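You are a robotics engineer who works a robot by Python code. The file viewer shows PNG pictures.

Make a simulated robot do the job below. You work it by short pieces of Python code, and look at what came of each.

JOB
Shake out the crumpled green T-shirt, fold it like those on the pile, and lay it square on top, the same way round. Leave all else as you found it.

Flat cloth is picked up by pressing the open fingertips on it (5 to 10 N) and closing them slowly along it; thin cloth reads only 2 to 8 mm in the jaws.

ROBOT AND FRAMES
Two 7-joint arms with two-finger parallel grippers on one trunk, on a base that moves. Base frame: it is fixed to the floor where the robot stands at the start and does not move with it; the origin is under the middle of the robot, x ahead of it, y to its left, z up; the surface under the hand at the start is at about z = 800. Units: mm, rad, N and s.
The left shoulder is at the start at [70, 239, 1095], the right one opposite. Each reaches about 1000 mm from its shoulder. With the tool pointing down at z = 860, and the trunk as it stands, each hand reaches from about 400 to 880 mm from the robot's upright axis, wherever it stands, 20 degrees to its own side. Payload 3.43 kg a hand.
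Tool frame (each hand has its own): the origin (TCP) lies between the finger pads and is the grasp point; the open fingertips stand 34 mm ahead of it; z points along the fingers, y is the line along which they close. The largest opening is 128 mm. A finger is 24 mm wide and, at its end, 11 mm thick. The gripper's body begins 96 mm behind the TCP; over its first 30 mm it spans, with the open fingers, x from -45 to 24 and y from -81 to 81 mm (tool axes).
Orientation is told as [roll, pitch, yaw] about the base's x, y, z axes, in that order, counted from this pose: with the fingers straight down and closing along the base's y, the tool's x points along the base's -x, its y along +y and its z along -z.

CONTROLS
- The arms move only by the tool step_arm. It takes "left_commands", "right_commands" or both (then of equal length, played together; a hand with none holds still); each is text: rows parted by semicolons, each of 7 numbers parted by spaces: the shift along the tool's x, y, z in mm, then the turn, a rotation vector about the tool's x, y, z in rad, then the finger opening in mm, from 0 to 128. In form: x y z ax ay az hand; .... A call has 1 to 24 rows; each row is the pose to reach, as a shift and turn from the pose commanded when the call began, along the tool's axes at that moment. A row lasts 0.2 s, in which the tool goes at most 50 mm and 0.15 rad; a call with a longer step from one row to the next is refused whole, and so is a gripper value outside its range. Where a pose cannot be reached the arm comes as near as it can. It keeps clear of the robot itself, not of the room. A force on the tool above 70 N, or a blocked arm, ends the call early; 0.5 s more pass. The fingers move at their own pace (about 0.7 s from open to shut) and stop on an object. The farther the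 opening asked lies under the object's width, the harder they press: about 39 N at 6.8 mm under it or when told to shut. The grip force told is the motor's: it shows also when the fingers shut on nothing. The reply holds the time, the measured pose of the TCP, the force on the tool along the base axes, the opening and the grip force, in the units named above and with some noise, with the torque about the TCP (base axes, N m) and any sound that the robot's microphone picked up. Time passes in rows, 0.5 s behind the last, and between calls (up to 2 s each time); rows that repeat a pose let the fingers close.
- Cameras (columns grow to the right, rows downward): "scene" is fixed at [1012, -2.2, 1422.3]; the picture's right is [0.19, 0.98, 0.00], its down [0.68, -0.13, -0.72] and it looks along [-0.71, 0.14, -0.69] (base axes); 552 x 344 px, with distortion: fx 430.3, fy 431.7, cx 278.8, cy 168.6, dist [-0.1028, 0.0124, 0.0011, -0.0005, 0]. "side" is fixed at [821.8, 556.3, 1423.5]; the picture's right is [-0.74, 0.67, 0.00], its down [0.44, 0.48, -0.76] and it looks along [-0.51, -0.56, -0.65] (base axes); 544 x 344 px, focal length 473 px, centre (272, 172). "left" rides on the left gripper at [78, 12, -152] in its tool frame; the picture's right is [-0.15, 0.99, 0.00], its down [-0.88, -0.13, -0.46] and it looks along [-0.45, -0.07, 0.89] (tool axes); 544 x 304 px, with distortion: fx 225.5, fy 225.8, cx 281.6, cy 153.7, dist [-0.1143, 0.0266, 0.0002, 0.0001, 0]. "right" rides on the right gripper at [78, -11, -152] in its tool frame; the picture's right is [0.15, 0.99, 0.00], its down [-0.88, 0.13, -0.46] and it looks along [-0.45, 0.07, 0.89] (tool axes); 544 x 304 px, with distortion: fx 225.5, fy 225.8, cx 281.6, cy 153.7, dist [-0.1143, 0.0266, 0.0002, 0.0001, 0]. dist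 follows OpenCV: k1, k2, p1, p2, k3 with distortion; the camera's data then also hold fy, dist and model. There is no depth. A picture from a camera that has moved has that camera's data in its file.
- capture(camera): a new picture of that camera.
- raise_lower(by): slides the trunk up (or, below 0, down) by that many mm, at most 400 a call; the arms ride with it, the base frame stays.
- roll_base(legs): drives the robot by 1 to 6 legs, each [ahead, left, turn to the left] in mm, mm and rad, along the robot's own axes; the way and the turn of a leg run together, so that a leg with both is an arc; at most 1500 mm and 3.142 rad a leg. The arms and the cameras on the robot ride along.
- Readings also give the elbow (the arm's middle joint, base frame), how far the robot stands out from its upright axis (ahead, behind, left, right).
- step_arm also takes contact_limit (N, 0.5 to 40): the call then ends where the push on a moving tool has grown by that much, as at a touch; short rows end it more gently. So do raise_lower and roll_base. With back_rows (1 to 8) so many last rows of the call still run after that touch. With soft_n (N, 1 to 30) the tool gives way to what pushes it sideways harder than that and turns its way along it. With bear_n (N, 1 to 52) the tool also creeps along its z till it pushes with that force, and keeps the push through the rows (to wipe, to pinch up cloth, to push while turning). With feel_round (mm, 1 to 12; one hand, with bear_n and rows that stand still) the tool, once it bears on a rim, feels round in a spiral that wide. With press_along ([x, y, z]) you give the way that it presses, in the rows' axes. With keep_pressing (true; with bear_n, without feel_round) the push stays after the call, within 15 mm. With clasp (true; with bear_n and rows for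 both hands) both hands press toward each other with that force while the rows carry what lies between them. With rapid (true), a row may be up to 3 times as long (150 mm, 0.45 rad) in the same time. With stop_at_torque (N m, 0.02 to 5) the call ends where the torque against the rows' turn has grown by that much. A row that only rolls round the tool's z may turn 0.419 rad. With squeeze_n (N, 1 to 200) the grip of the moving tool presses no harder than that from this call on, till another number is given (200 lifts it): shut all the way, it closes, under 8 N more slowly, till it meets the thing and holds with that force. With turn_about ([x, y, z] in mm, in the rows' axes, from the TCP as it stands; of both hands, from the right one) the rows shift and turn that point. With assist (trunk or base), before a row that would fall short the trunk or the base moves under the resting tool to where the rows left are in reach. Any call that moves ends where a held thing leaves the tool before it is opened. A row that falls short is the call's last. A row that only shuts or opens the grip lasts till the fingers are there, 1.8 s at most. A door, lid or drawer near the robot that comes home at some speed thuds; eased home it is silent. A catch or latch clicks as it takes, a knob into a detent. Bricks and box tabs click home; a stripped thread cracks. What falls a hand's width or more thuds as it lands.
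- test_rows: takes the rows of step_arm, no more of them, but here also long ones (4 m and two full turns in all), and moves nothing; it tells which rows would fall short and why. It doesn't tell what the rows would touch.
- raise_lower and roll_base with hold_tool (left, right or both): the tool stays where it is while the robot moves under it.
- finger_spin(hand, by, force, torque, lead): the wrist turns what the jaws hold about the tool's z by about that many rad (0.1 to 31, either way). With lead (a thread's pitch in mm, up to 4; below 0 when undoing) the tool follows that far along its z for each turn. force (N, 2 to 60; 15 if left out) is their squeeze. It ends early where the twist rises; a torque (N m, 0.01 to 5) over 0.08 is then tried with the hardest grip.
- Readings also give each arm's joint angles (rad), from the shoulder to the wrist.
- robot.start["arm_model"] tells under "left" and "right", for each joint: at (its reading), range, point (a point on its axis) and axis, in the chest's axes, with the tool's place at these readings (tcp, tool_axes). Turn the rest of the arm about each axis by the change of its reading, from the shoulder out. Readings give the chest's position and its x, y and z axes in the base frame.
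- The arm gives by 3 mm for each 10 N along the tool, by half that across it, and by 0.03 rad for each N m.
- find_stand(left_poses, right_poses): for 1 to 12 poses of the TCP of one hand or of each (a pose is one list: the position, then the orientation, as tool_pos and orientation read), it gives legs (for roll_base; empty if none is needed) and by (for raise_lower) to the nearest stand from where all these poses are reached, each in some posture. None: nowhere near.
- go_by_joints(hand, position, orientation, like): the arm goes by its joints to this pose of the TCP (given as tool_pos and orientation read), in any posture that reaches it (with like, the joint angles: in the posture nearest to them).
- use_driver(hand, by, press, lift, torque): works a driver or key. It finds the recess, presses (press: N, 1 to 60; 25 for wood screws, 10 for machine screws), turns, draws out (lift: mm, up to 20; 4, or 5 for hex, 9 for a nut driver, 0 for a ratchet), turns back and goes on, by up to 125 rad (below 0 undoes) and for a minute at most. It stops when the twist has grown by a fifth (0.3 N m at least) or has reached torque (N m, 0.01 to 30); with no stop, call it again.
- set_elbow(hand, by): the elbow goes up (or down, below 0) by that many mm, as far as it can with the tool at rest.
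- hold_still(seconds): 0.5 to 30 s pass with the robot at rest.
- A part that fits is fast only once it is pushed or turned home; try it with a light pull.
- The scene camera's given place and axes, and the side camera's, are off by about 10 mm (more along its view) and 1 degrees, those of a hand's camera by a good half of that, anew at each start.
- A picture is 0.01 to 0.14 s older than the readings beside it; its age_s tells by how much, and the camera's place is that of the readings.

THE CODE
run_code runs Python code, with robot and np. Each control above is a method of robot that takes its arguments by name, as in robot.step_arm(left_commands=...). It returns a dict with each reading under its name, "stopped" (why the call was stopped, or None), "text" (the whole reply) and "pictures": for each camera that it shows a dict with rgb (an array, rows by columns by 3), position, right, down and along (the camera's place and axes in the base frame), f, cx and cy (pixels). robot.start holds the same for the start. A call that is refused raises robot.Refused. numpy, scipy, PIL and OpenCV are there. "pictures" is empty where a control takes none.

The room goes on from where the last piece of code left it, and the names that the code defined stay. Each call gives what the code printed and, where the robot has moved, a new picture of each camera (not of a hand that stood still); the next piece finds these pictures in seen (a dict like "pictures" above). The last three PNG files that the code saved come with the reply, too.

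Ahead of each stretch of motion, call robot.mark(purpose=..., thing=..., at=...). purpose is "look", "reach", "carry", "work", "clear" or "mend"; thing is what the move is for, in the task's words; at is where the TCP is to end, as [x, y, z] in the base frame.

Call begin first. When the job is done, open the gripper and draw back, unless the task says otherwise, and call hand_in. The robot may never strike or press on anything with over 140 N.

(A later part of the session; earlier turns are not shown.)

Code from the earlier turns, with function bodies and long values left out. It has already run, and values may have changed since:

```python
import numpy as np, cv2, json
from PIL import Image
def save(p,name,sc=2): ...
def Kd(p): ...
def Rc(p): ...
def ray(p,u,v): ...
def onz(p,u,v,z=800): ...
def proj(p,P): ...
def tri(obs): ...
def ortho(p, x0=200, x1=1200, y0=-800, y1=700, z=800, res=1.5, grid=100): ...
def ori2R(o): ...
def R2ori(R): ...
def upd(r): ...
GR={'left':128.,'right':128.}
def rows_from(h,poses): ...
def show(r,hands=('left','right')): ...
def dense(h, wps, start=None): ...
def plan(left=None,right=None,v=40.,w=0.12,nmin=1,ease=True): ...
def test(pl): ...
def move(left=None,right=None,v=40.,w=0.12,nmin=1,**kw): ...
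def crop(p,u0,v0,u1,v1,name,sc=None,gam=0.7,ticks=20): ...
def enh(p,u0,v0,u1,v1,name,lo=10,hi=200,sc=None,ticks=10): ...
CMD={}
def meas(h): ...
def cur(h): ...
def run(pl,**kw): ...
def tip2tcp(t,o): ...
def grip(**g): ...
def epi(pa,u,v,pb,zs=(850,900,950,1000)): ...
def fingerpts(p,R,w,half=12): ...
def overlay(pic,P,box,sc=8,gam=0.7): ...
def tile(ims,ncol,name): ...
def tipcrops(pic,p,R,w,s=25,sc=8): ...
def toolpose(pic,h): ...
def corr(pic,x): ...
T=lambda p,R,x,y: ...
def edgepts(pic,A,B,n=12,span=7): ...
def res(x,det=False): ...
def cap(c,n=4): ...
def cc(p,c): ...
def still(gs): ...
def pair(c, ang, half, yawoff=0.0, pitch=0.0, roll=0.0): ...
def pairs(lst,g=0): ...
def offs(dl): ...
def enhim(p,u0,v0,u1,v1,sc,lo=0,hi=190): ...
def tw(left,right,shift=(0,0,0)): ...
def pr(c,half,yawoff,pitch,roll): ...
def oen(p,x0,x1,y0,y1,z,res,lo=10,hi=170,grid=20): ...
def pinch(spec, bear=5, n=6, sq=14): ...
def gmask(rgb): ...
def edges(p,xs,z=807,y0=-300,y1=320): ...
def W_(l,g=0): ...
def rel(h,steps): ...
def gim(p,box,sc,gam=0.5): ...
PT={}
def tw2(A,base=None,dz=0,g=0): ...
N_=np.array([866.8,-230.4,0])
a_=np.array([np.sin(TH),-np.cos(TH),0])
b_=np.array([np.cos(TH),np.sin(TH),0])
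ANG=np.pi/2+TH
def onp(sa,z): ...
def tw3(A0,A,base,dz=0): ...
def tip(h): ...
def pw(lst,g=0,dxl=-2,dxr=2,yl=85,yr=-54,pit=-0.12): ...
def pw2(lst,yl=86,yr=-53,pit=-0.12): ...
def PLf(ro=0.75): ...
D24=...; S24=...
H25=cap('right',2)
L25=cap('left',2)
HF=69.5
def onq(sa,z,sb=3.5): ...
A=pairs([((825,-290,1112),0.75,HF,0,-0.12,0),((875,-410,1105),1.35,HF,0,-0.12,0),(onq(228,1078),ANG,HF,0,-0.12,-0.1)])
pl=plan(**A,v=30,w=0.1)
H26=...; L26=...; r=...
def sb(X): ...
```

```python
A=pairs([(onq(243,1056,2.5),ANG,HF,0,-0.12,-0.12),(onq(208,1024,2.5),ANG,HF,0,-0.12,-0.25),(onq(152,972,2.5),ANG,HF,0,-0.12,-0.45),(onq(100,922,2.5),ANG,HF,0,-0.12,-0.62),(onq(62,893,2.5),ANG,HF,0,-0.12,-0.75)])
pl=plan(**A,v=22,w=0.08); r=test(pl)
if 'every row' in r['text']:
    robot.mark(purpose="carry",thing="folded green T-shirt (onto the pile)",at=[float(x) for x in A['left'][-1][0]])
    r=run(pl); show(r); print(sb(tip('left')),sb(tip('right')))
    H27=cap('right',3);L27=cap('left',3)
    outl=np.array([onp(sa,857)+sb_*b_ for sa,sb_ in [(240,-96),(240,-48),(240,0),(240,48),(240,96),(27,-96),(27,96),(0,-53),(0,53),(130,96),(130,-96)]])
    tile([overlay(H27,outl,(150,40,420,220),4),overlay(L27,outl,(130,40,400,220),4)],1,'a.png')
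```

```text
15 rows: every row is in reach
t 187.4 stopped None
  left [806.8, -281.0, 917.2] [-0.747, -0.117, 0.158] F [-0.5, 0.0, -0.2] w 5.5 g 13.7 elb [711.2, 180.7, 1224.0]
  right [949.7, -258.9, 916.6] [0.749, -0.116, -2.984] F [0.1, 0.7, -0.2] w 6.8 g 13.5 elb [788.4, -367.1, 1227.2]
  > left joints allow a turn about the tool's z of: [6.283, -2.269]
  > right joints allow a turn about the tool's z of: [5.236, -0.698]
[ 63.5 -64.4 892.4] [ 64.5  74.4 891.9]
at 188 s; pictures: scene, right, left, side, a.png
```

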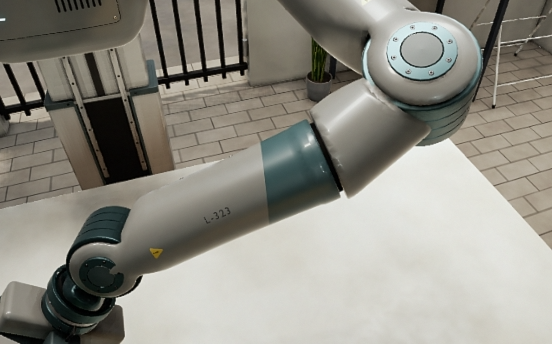

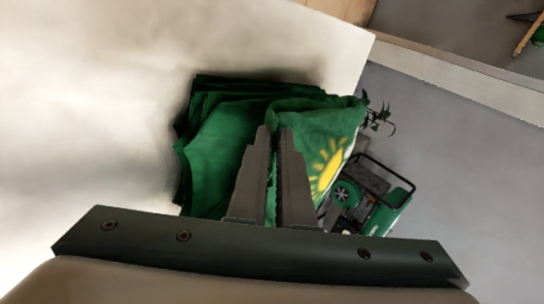

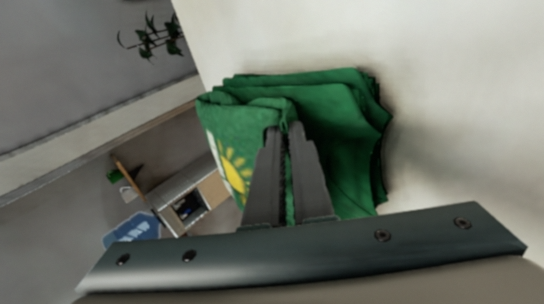

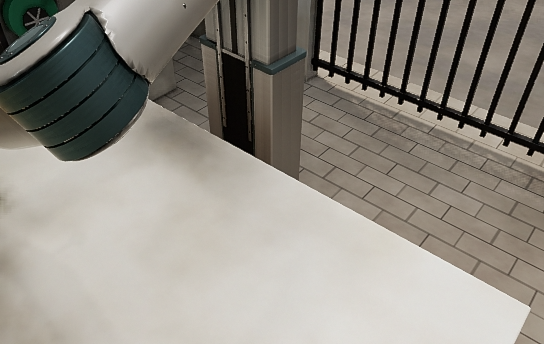

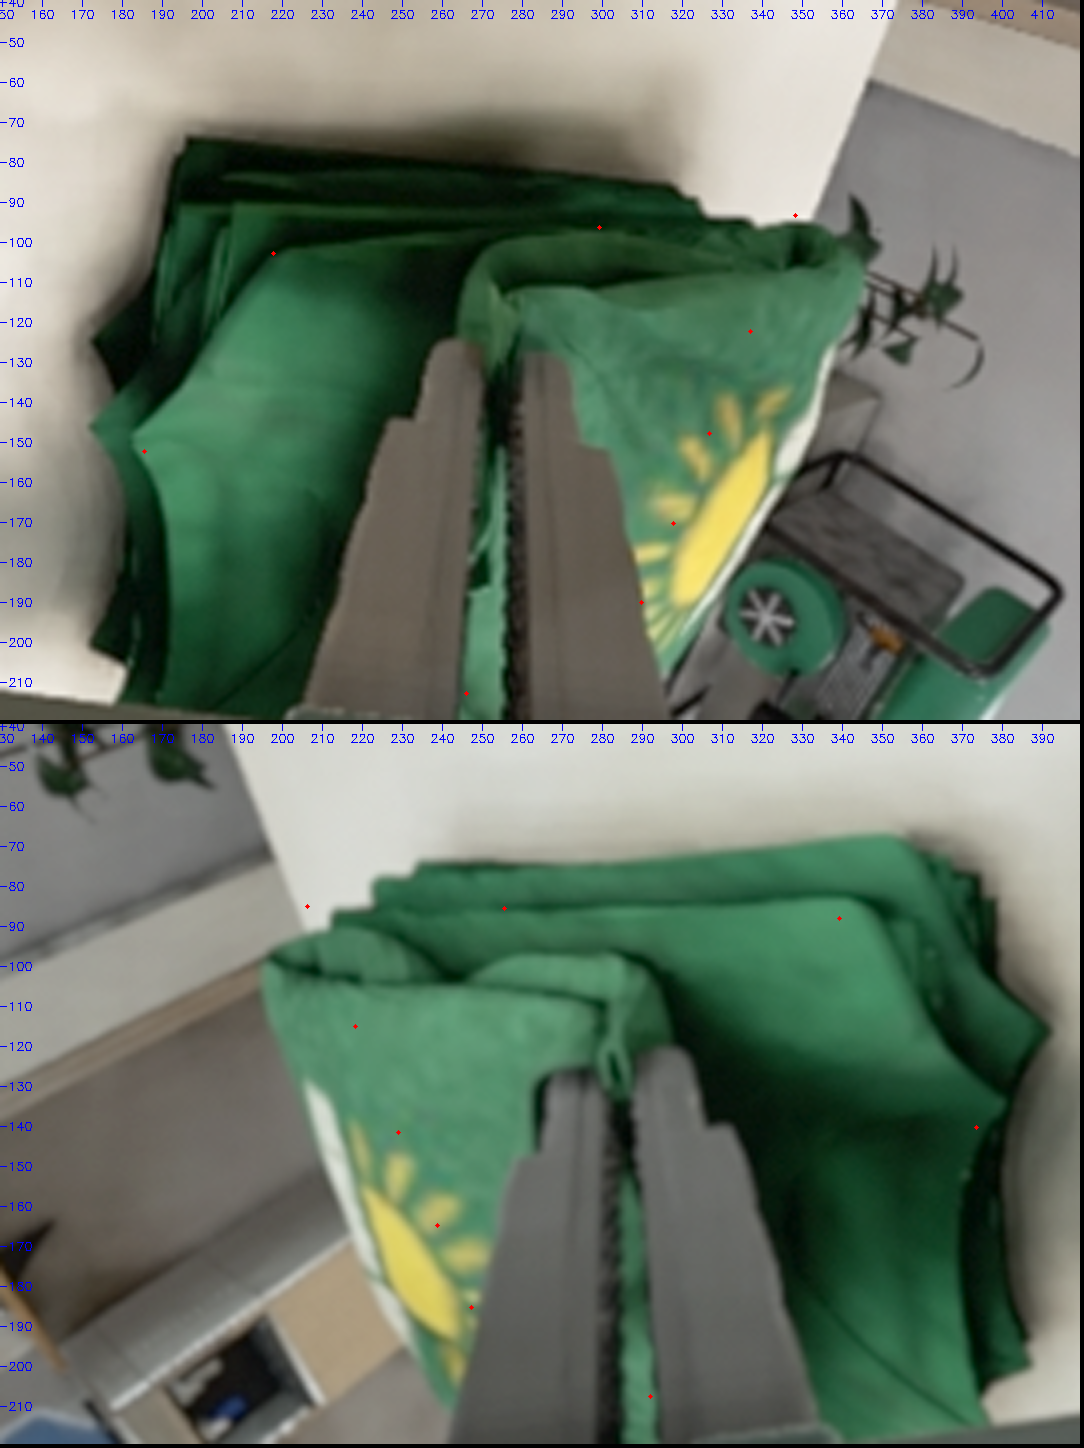

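```python
for z in (870,880,890): print(z,sb(onz(L27,197,98,z)),sb(onz(H27,365,104,z)))
print('side lower',sb(onz(L27,270,97,866)),sb(onz(L27,214,90,866)),sb(onz(H27,300,98,866)),sb(onz(H27,345,95,866)))
print('side upper',sb(onz(L27,250,105,878)),sb(onz(H27,320,111,878)))
print('text far/near corners',tri([(L27,207,129),(H27,312,195)]))
A=pairs([(onq(52,880,2.5),ANG,HF,0,-0.12,-0.85),(onq(46,874,2.5),ANG,HF,0,-0.12,-0.95),(onq(-15,925,2.5),ANG,HF,0,-0.12,-0.9)])
r=test(plan(**A,v=15,w=0.06))
```

```text
870 [258.3 -81.  870. ] [282.9  82.2 870. ]
880 [235.1 -86.4 880. ] [258.4  88.3 880. ]
890 [211.9 -91.8 890. ] [233.9  94.4 890. ]
side lower [101.1 -87.9 866. ] [206.3 -92.9 866. ] [120.2  98.4 866. ] [214.6  98.3 866. ]
side upper [121.4 -83.1 878. ] [147.8  86.  878. ]
text far/near corners (array([ 841.85419811, -426.85259157,  896.44554346]), [6.7, 6.7])
10 rows: every row is in reach
at 188 s; pictures: scene, side
```

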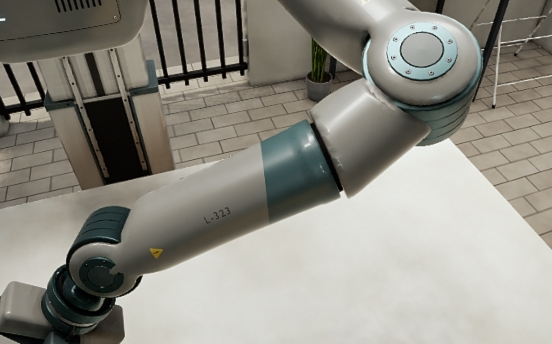

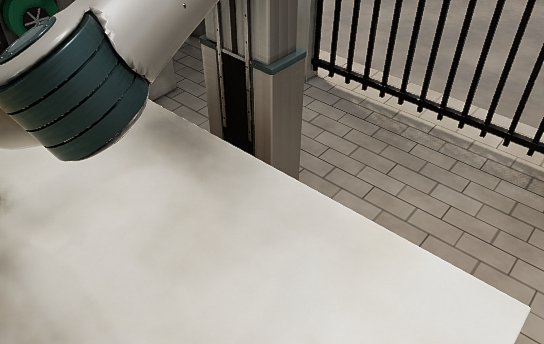

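```python
A=pairs([(onq(53,881,1),ANG,HF,0,-0.12,-0.86),(onq(47,874,0),ANG,HF,0,-0.12,-0.95)])
r=run(plan(**A,v=10,w=0.06)); show(r); print(sb(tip('left')),sb(tip('right')))
robot.mark(purpose="clear",thing="folded green T-shirt on the pile",at=[float(x) for x in onq(-70,930,-70)])
def pg(lst):
    out={'left':[],'right':[]}
    for sa,z,ro,g in lst:
        l,rr=pair(onq(sa,z,0),ANG,HF,0,-0.12,ro); out['left'].append((l[0],ori2R(l[1]),g)); out['right'].append((rr[0],ori2R(rr[1]),g))
    return out
pl=pg([(47,876,-0.95,16),(46,880,-0.95,28),(36,882,-0.95,30),(20,885,-0.95,30),(2,889,-0.95,30),(-16,894,-0.93,30),(-30,903,-0.9,30)])
r=test(pl)
if 'every row' in r['text']:
    r=run(pl); show(r)
    H28=cap('right',3);L28=cap('left',3)
    tile([overlay(H28,outl,(200,40,470,220),4),overlay(L28,outl,(90,40,360,220),4)],1,'a.png')
```

```text
t 189.5 stopped None
  left [799.0, -262.7, 892.3] [-0.948, -0.123, 0.161] F [0.5, -0.8, 0.7] w 5.5 g 13.8 elb [671.7, 218.1, 1175.2]
  right [942.6, -239.5, 893.2] [0.952, -0.114, -2.984] F [0.2, -1.0, 1.2] w 6.9 g 14.4 elb [750.2, -292.3, 1186.7]
  > left joints allow a turn about the tool's z of: [6.283, -2.443]
  > right joints allow a turn about the tool's z of: [5.236, -0.698]
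[ 48.7 -69.6 872.6] [ 48.8  71.1 873.6]
7 rows: right hand would fall short: row 6, 7 (row 6: joint 2, 6 at its end (1 is at the shoulder); short by 7.0 mm and 0.0 rad; the last pose is in reach with the trunk moved by -50.0 mm; with assist the robot looks for a place from which the rows are in reach)
at 190 s; pictures: scene, right, left, side
```

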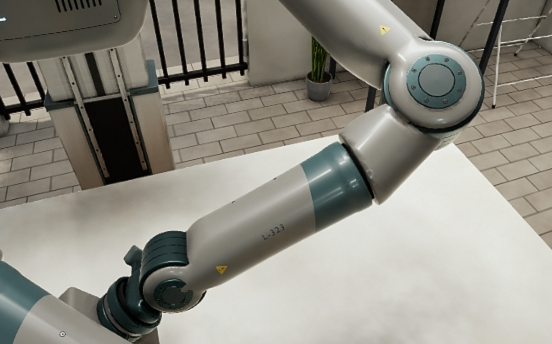

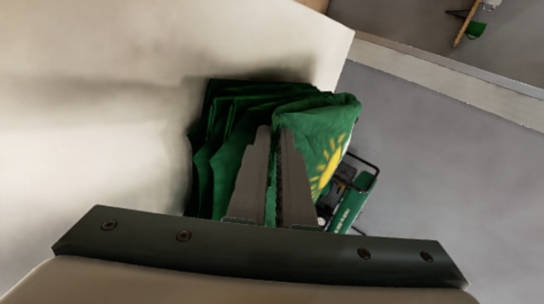

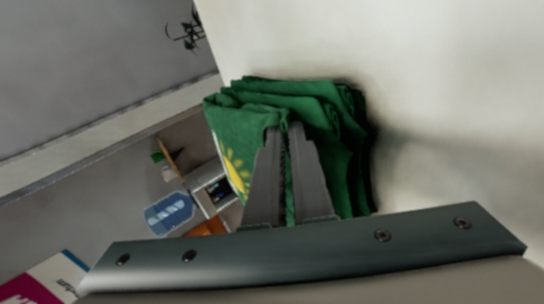

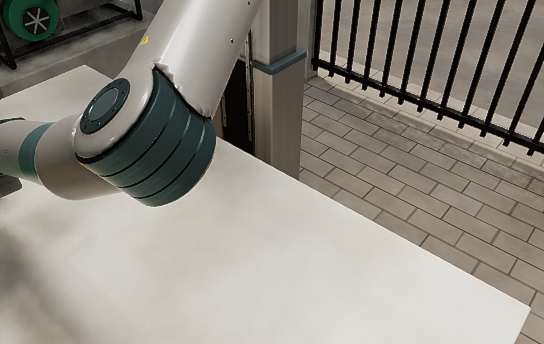

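```python
pl=pg([(47,876,-0.95,16),(46,880,-0.94,28),(36,882,-0.92,30),(20,886,-0.88,30),(2,891,-0.83,30),(-16,898,-0.77,30),(-30,912,-0.7,30)])
r=test(pl)
if 'every row' in r['text']:
    r=run(pl); show(r)
    H28=cap('right',3);L28=cap('left',3)
    tile([overlay(H28,outl,(200,40,470,220),4),overlay(L28,outl,(90,40,360,220),4)],1,'a.png')
```

```text
7 rows: every row is in reach
t 192.3 stopped None
  left [790.9, -192.0, 936.6] [-0.701, -0.12, 0.158] F [-0.7, 0.0, 0.0] w 30.5 g 0.0 elb [682.3, 246.0, 1275.1]
  right [931.9, -171.5, 936.8] [0.701, -0.116, -2.98] F [-0.6, 0.4, -0.1] w 30.1 g 0.0 elb [763.7, -296.4, 1235.5]
  > left joints allow a turn about the tool's z of: [6.283, -2.443]
  > right joints allow a turn about the tool's z of: [5.236, -0.698]
at 192 s; pictures: scene, right, left, side, a.png
```

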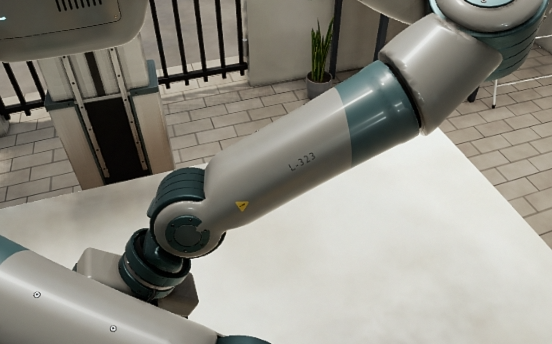

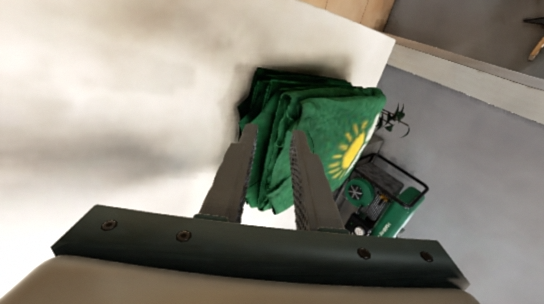

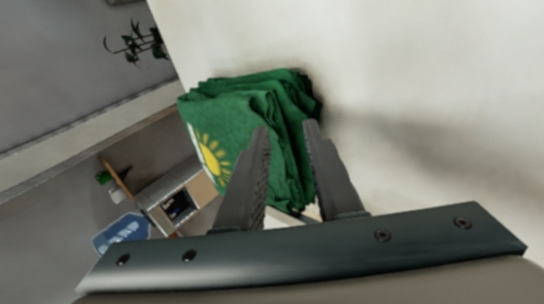

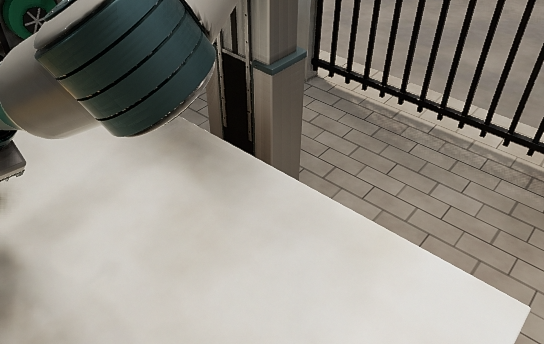

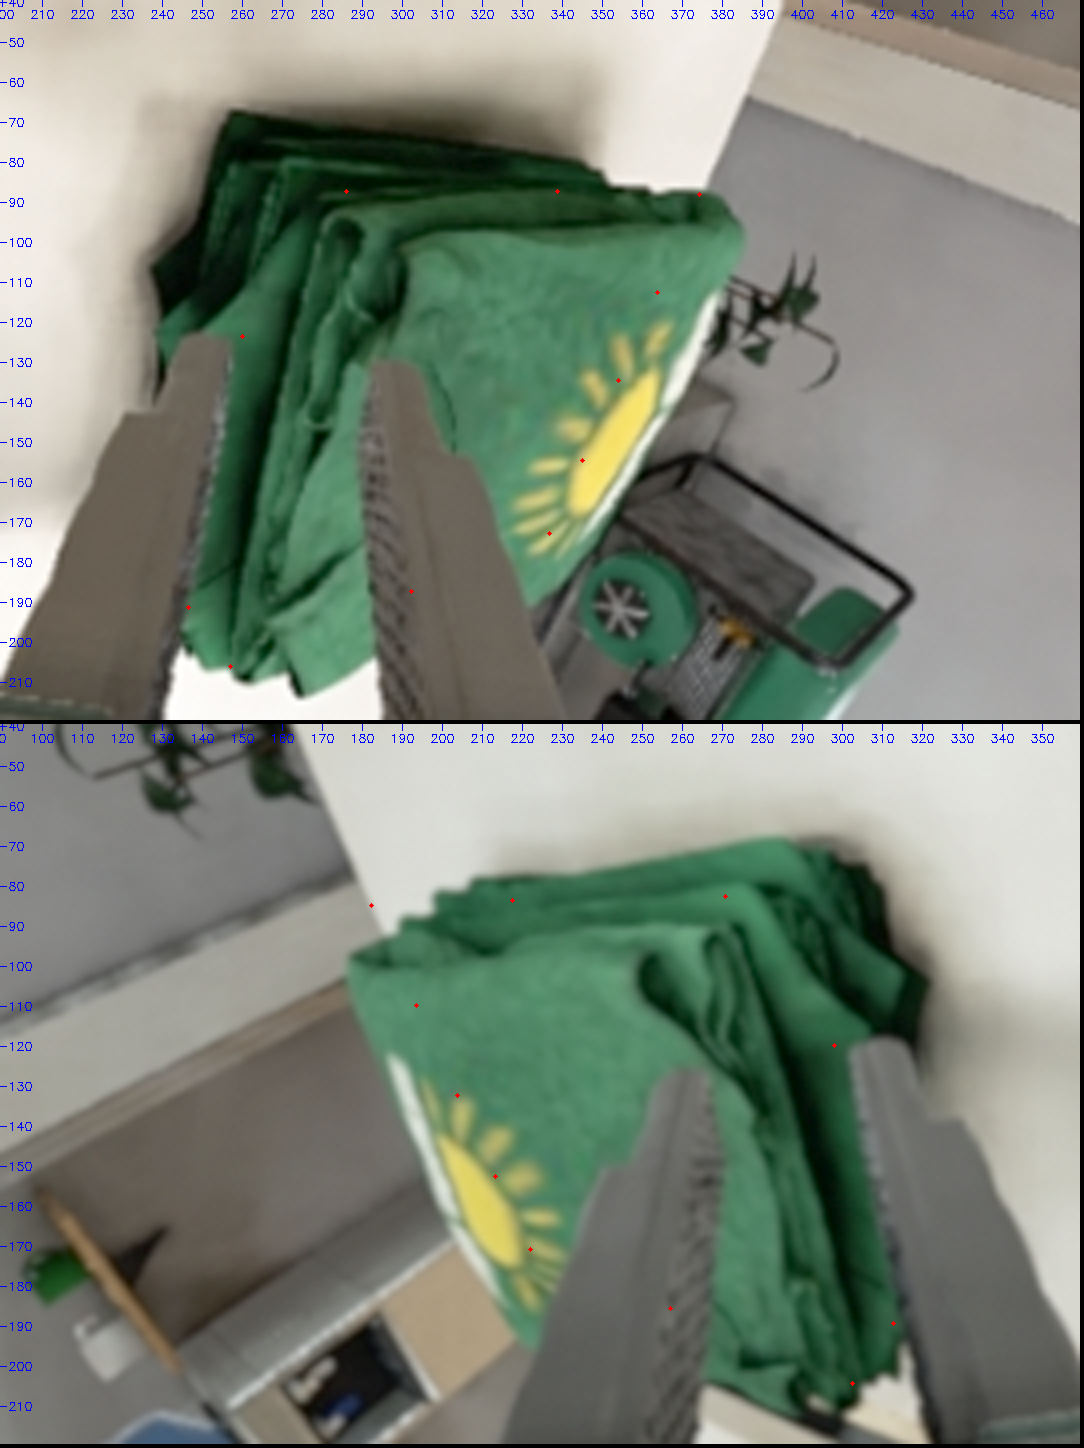

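```python
oL=(0,-0.12,0.16); oR=(0,-0.05,np.pi+0.16)
pl=plan(left=W_([((780,-225,965),(-0.45,-0.12,0.16)),((760,-365,1005),oL)],128),right=W_([((940,-200,970),(0.45,-0.1,np.pi+0.16)),((965,-335,1020),oR)],128),v=35,w=0.12)
r=test(pl)
if 'every row' in r['text']:
    robot.mark(purpose="clear",thing="folded green T-shirt on the pile",at=[756,-365,1039])
    r=run(pl); show(r)
    H29=cap('right',6);L29=cap('left',6)
    tile([overlay(H29,outl,(170,20,390,220),4),overlay(L29,outl,(170,40,390,220),4)],1,'a.png')
    Image.fromarray(np.hstack([ortho(L29,740,1040,-520,-200,z=880,res=0.6,grid=20),ortho(H29,740,1040,-520,-200,z=880,res=0.6,grid=20)])).save('b.png')
```

```text
9 rows: every row is in reach
t 195.5 stopped None
  left [758.1, -367.8, 1038.5] [0.002, -0.117, 0.158] F [-0.7, -0.7, 0.2] w 127.9 g 0.1 elb [741.3, -67.8, 1420.3]
  right [967.3, -337.1, 1053.9] [-0.003, -0.047, -2.983] F [0.4, 0.4, -0.8] w 128.1 g 0.0 elb [786.0, -613.4, 1302.7]
  > left joints allow a turn about the tool's z of: [4.887, -1.047]
  > right joints allow a turn about the tool's z of: [5.236, -0.698]
at 196 s; pictures: scene, right, left, side, a.png, b.png
```

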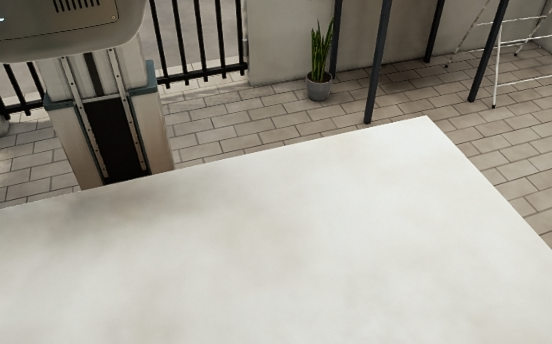

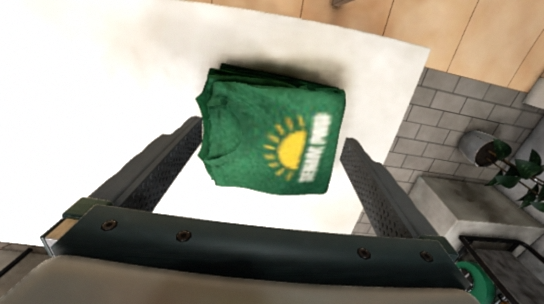

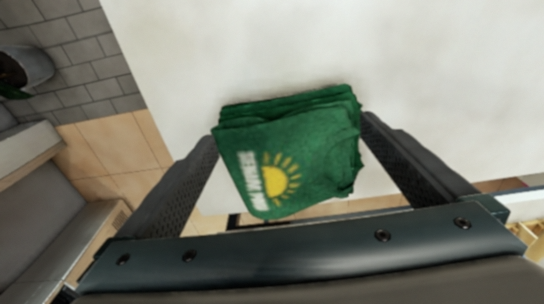

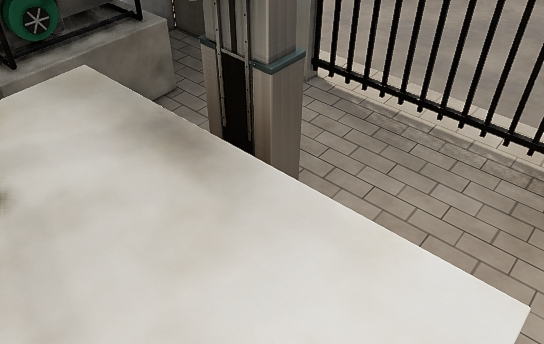

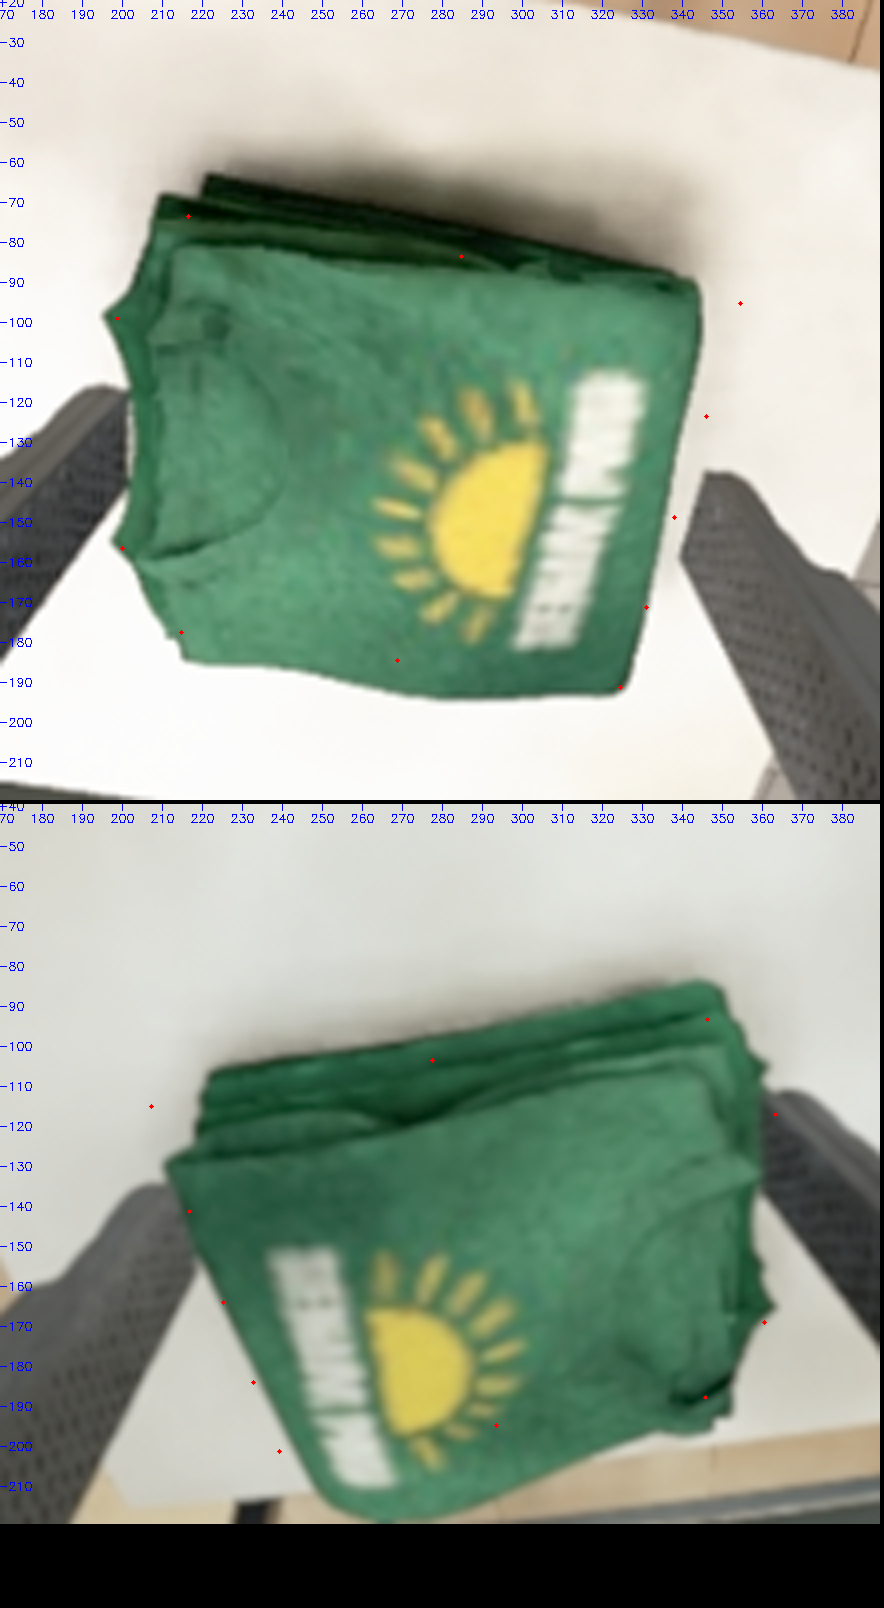

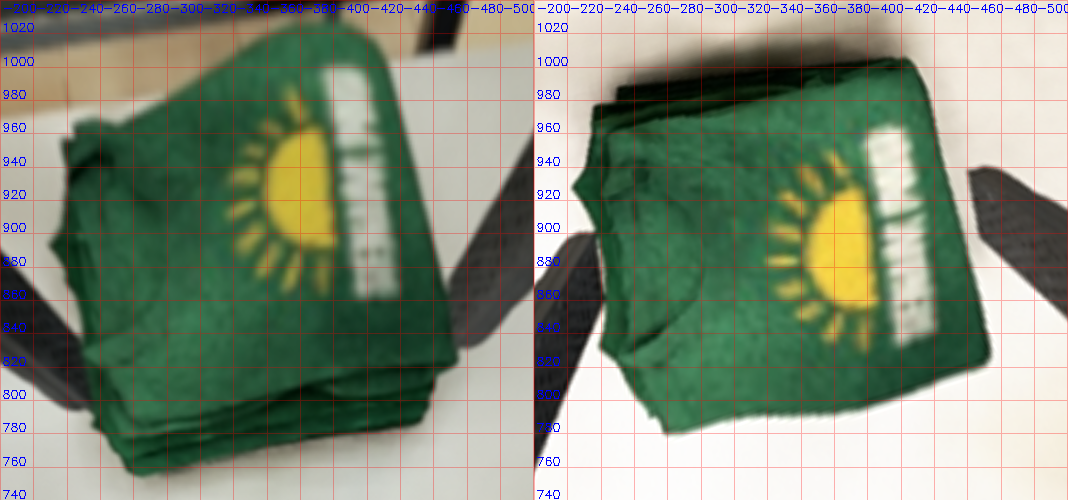

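```python
FF={'neck near':[(H29,204,158),(L29,359,132),(H28,266,196)],'neck far':[(H29,206,105),(L29,352,180)],'sh near':[(H29,215,184),(L29,342,105),(H28,275,213),(L28,250,98)],
'text near top':[(H29,297,181),(L29,252,151)],'text near low':[(H29,313,181),(L29,237,151)],'text far top':[(H29,315,113),(L29,269,210)],'text far low':[(H29,331,114),(L29,256,210)],
'sun near':[(H29,297,169),(L29,261,166)],'sun far':[(H29,306,130),(L29,270,198)],'sun top':[(H29,276,151),(L29,287,181)],'collar front':[(H29,239,136),(L29,324,171)],
'fold near':[(H29,325,192),(L29,211,130),(L28,177,98)],'pile neck near':[(H29,198,155),(L29,361,118)],'pile neck far':[(H29,195,98),(L29,363,165)]}
for k,v in FF.items():
    X,e=tri(v); print(k,sb(X),e)
print({k:sb(v).tolist() for k,v in PT.items()})
Image.fromarray(gim(L29,(195,70,375,225),6,0.6)).save('a.png')
Image.fromarray(gim(H28,(270,70,400,140),8,0.5)).save('b.png')
Image.fromarray(gim(L28,(170,65,300,135),8,0.6)).save('c.png')
```

```text
neck near [ 13.7 -41.9 881.8] [2.6, 0.6, 2.8]
neck far [ 20.7  54.2 882. ] [1.9, 1.9]
sh near [ 37.5 -89.2 884.2] [3.6, 3.2, 2.3, 1.1]
text near top [174.6 -47.7 901. ] [1.7, 1.7]
text near low [200.3 -47.5 895.2] [0.5, 0.5]
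text far top [174.2  74.2 908. ] [0.3, 0.3]
text far low [197.7  75.  903.8] [0.0, 0.0]
sun near [167.9 -21.3 905.2] [0.2, 0.2]
sun far [167.3  46.9 906.4] [0.3, 0.3]
sun top [131.5   9.3 911.7] [1.5, 1.5]
collar front [ 72.2  15.8 892.3] [0.2, 0.2]
fold near [233.4 -80.8 878.7] [0.3, 0.4, 0.3]
pile neck near [-5.000e-01 -5.060e+01  8.556e+02] [3.6, 3.6]
pile neck far [ -8.1  51.3 848.8] [1.0, 1.0]
{'neck near': [-1.5, -53.1, 847.8], 'neck far': [1.4, 52.9, 847.0], 'sh near': [26.6, -96.2, 851.1], 'sh far': [27.6, 95.1, 855.9], 'text near': [184.9, -64.2, 859.4], 'text far': [187.1, 57.6, 857.1], 'fold far': [235.1, 86.5, 857.2], 'fold near': [231.2, -91.3, 857.1], '2nd neck near': [-1.1, -60.0, 826.8], '3rd neck near': [1.6, -49.7, 808.0], '2nd sh near': [23.6, -102.6, 834.1]}
at 196 s; pictures: a.png, b.png, c.png
```

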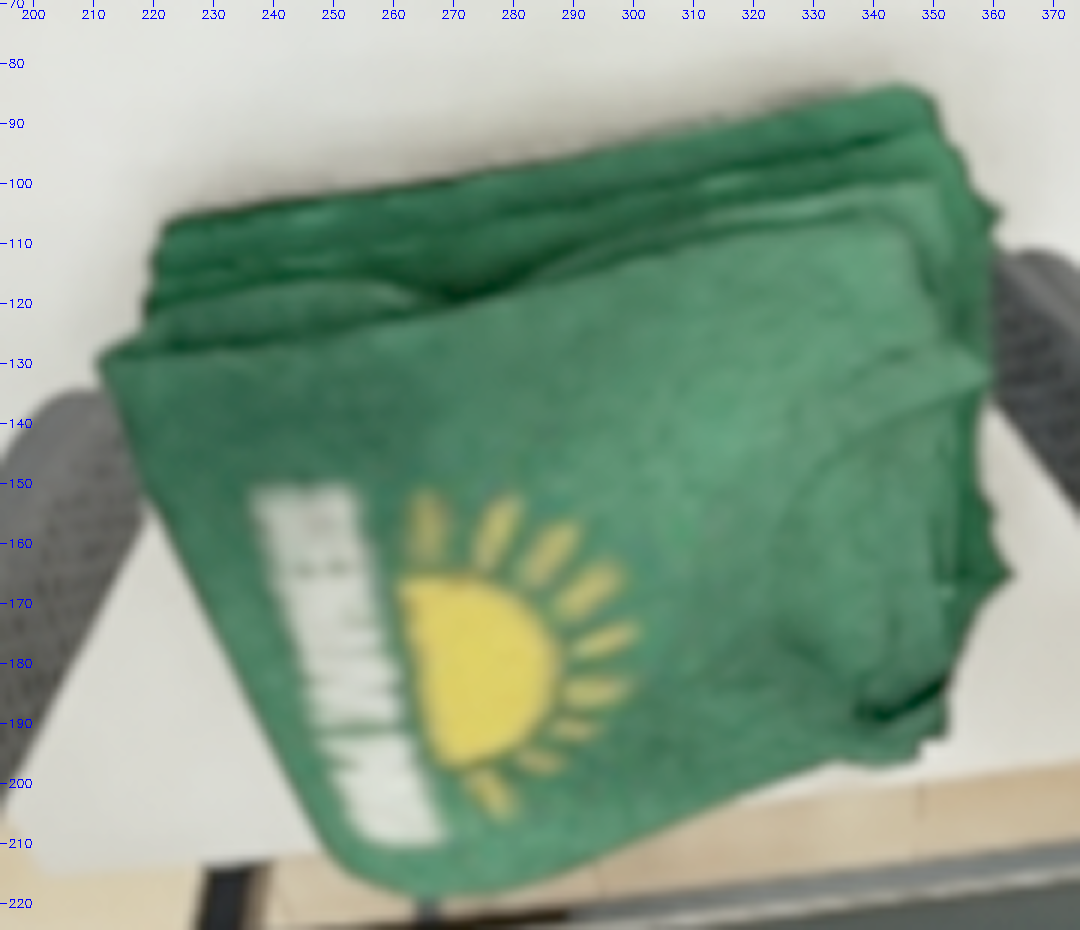

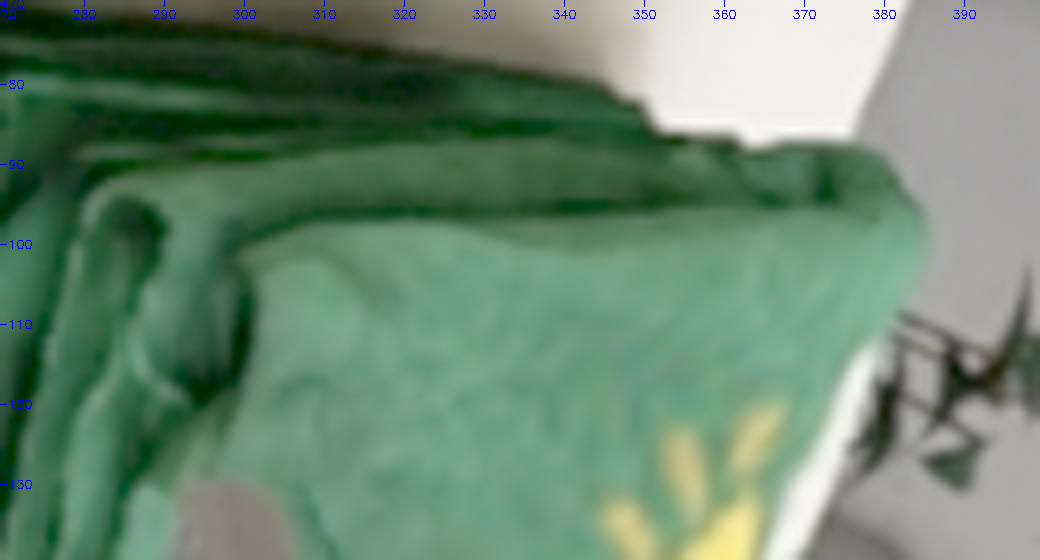

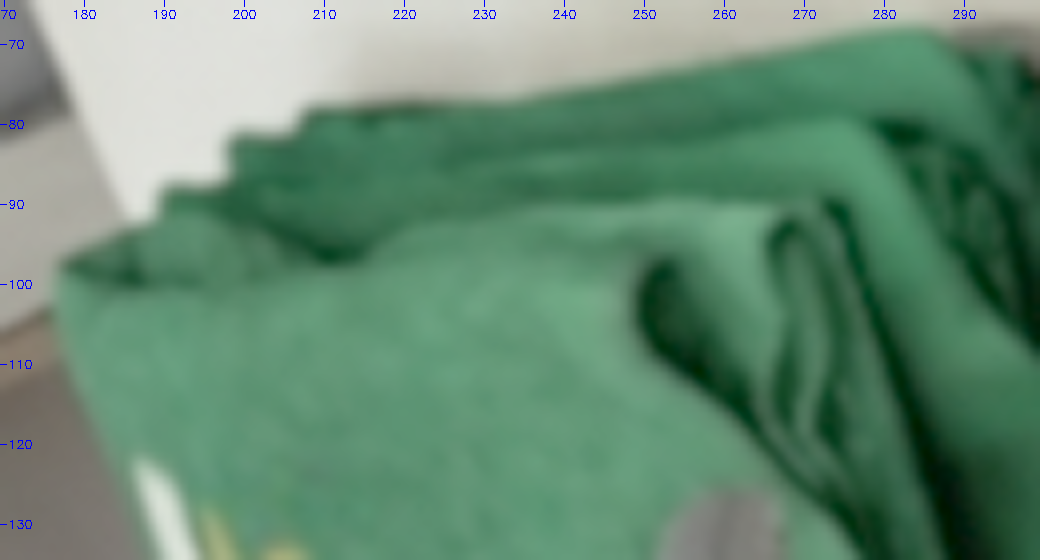

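```python
print(sb(onz(L29,271,118,868)),sb(onz(L28,213,96,868)),sb(tri([(L29,271,118),(L28,213,96)])[0]),sb(onz(H29,300,86,868)))
oL=(0,-0.3,0.16); oR=(0,-0.3,np.pi+0.16)
tL=onq(138,0,-45); tR=onq(152,0,52)
pl=plan(left=W_([(tL+[-20,0,960],oL),(tL+[0,0,918],oL)],30),right=W_([(tR+[10,0,965],oR),(tR+[0,0,920],oR)],30),v=30)
r=test(pl)
if 'every row' in r['text']:
    robot.mark(purpose="work",thing="folded green T-shirt (pat flat on the pile)",at=[float(x) for x in tip2tcp(tL+[0,0,866],oL)])
    r=run(pl); show(r)
    r=run(plan(left=W_([(tL+[0,0,864],oL)],30),right=W_([(tR+[0,0,866],oR)],30),v=7),contact_limit=4); show(r); print(sb(tip('left')),sb(tip('right')))
    H30=cap('right',3);L30=cap('left',3)
    tile([overlay(H30,outl,(130,40,420,220),3),overlay(L30,outl,(130,40,420,220),3)],1,'a.png')
```

```text
[142.8 -79.5 868. ] [135.9 -82.1 868. ] [143.1 -79.1 864.3] [151.9  98.4 868. ]
6 rows: every row is in reach
t 197.3 stopped None
  left [836.5, -376.9, 948.6] [0.003, -0.295, 0.161] F [-0.1, 0.6, 0.0] w 103.4 g 0.1 elb [746.8, -84.3, 1327.3]
  right [955.7, -372.3, 951.5] [0.001, -0.3, -2.984] F [0.5, -0.3, 0.0] w 103.4 g 0.1 elb [786.1, -595.2, 1246.1]
  > left joints allow a turn about the tool's z of: [4.887, -1.745]
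  > right joints allow a turn about the tool's z of: [5.411, -0.524]
t 200.1 stopped stopped in row 9 (left hand): the force on the tool changed by as much as was asked; the commanded pose now lies on the row's line, as far along as the tool got
  left [835.9, -376.6, 908.4] [-0.007, -0.299, 0.162] F [-0.4, -0.2, 3.4] w 60.7 g 0.0 elb [746.5, -78.3, 1282.6]
  right [953.3, -372.1, 910.0] [-0.003, -0.301, -2.982] F [0.0, 0.3, 0.1] w 59.6 g 0.0 elb [783.0, -588.1, 1224.0]
  > left joints allow a turn about the tool's z of: [4.887, -1.745]
  > right joints allow a turn about the tool's z of: [5.411, -0.524]
  > stopped in row 9 (left hand): the force on the tool changed by as much as was asked; the commanded pose now lies on the row's line, as far along as the tool got
[139.6 -43.8 875.9] [153.6  52.7 877.5]
at 201 s; pictures: scene, right, left, side, a.png
```

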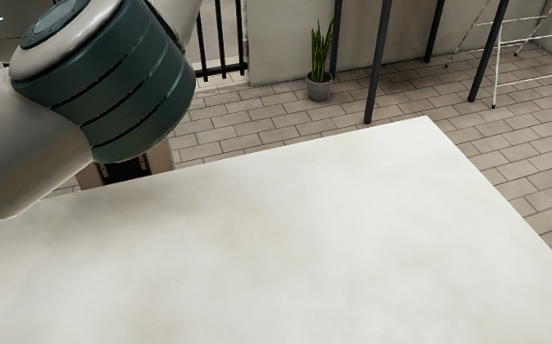

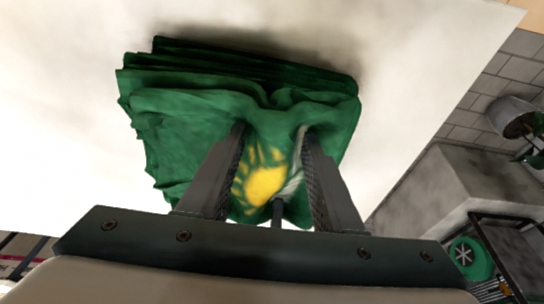

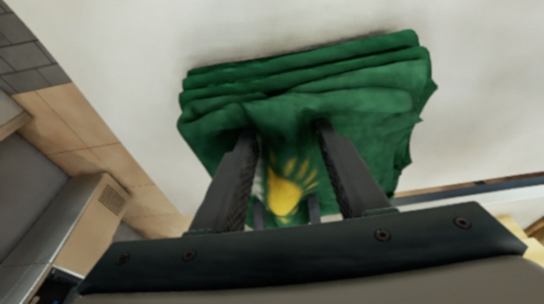

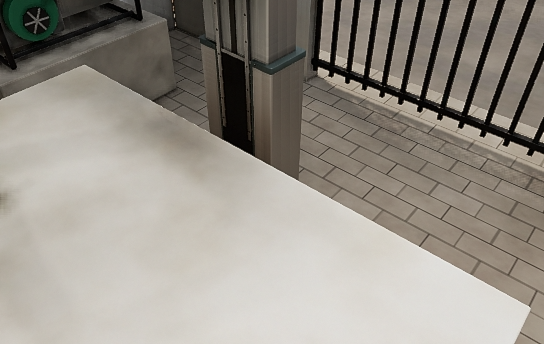

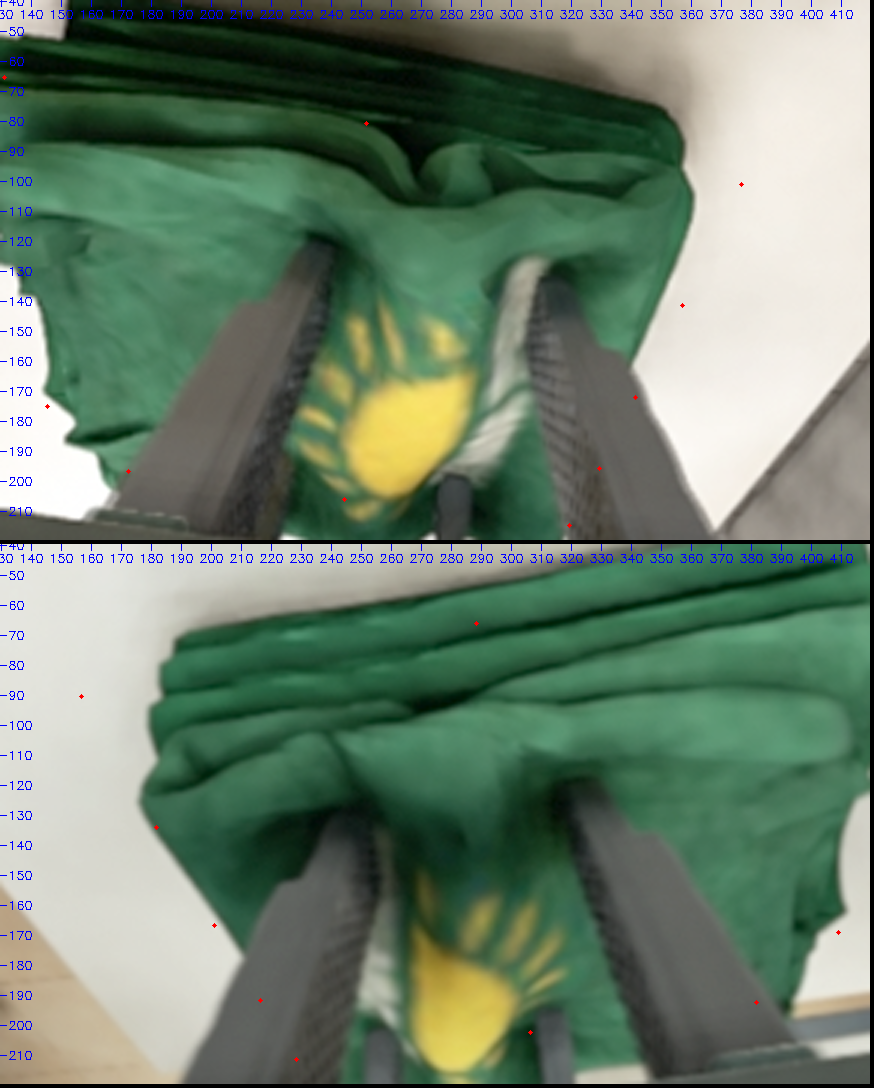

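```python
robot.mark(purpose="mend",thing="folded green T-shirt (smooth the ridge out)",at=[836,-377,908])
rows=still([64,76,88,100,110])
r=upd(robot.step_arm(left_commands=rows,right_commands=rows,bear_n=2.5)); CMD.clear(); GR.update(left=110,right=110); show(r); print(sb(tip('left')),sb(tip('right')))
H31=cap('right',3);L31=cap('left',3)
tile([overlay(H31,outl,(90,30,450,220),3),overlay(L31,outl,(120,30,480,220),3)],1,'a.png')
```

```text
t 206.9 stopped None
  left [835.7, -376.4, 907.4] [0.0, -0.296, 0.158] F [-0.5, 1.0, 1.5] w 109.4 g 0.1 elb [746.8, -79.9, 1277.6]
  right [953.1, -372.4, 909.7] [-0.007, -0.299, -2.982] F [-0.4, 0.0, 1.2] w 109.9 g 0.1 elb [782.0, -589.8, 1222.8]
  > left joints allow a turn about the tool's z of: [4.887, -1.745]
  > right joints allow a turn about the tool's z of: [5.411, -0.524]
[139.2 -44.  874.9] [153.7  52.6 877.2]
at 207 s; pictures: scene, right, left, side, a.png
```

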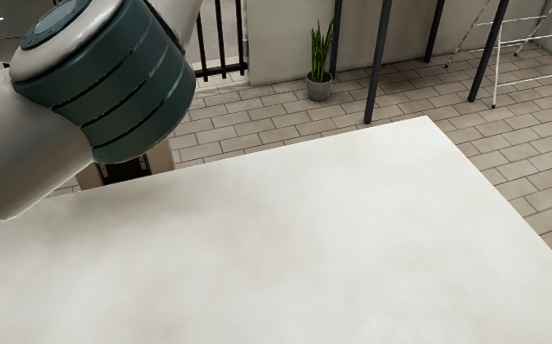

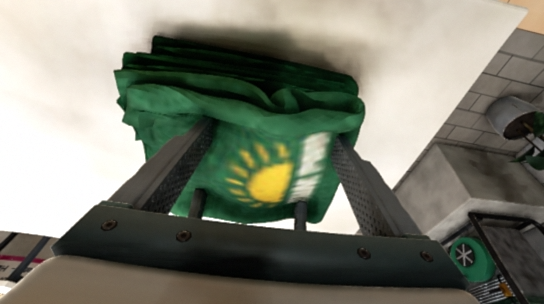

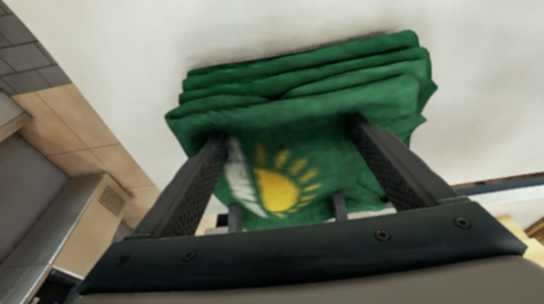

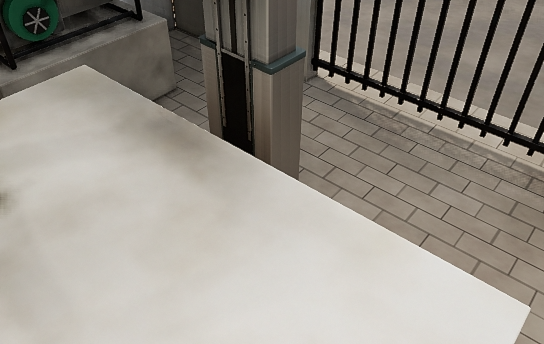

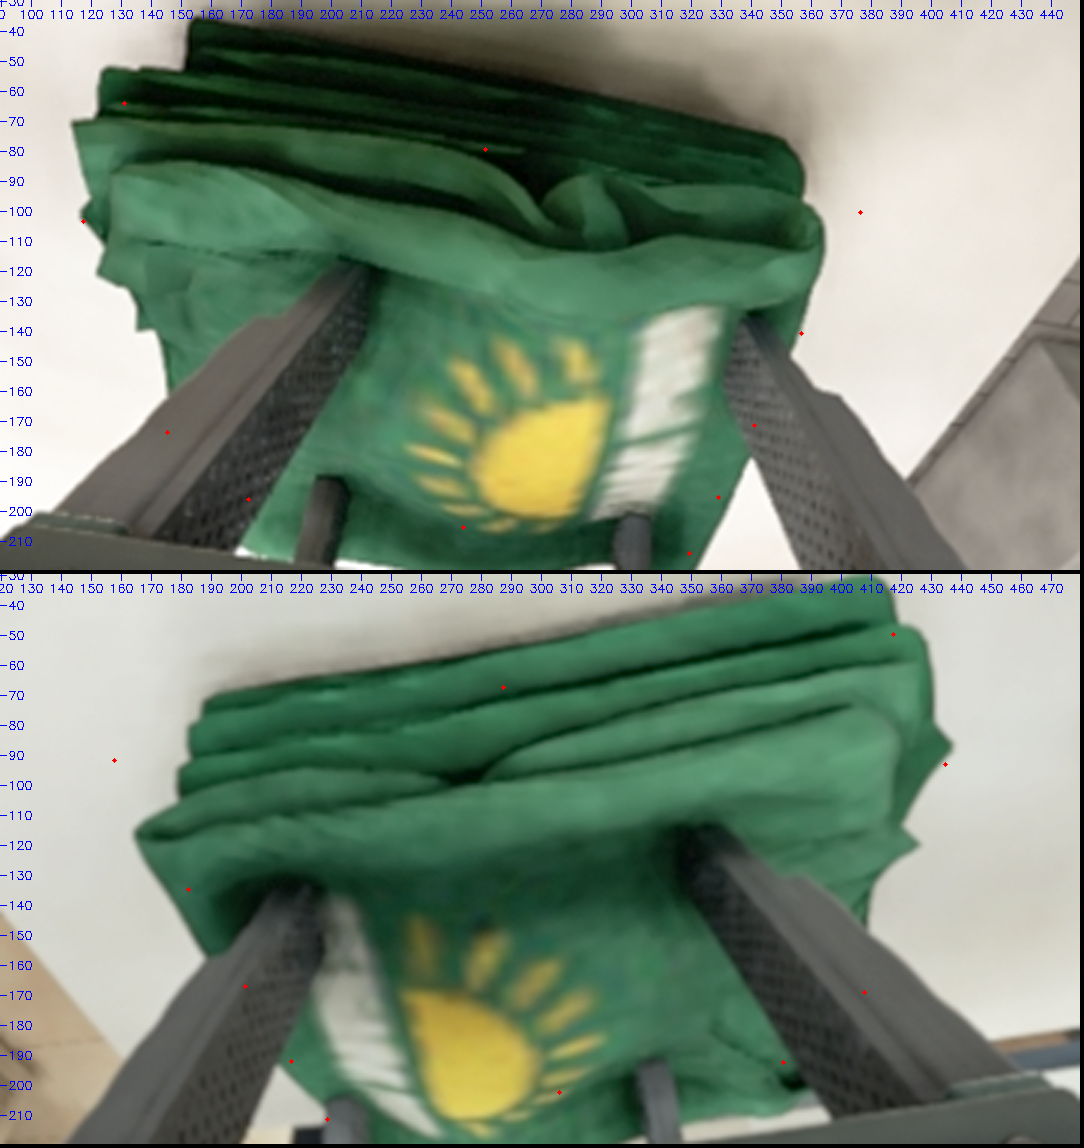

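```python
robot.mark(purpose="clear",thing="folded green T-shirt on the pile",at=[756,-365,1039])
oL2=(0,-0.12,0.16); oR2=(0,-0.05,np.pi+0.16)
pl=plan(left=W_([(tip('left')+[-8,0,45],oL),((770,-365,1000),oL2)],110),right=W_([(tip('right')+[8,0,45],oR),((965,-345,1015),oR2)],110),v=30,w=0.1)
pl={h:ps[:3]+[(p,R,128) for p,R,g in ps[3:]] for h,ps in pl.items()}
r=test(pl)
if 'every row' in r['text']:
    r=run(pl); show(r)
    H32=cap('right',6);L32=cap('left',6)
    Image.fromarray(overlay(H32,outl,(180,40,370,220),5)).save('a.png');Image.fromarray(overlay(L32,outl,(190,50,380,230),5)).save('b.png')
```

```text
7 rows: every row is in reach
t 208.9 stopped None
  left [767.2, -367.0, 1035.9] [0.004, -0.123, 0.161] F [-0.1, 0.0, 0.5] w 127.6 g 0.1 elb [754.1, -43.8, 1354.5]
  right [967.8, -344.2, 1046.8] [0.007, -0.05, -2.98] F [0.0, 0.0, -0.1] w 127.9 g 0.1 elb [780.3, -620.6, 1295.3]
  > left joints allow a turn about the tool's z of: [4.887, -1.047]
  > right joints allow a turn about the tool's z of: [5.236, -0.698]
at 209 s; pictures: scene, right, left, side, a.png, b.png
```

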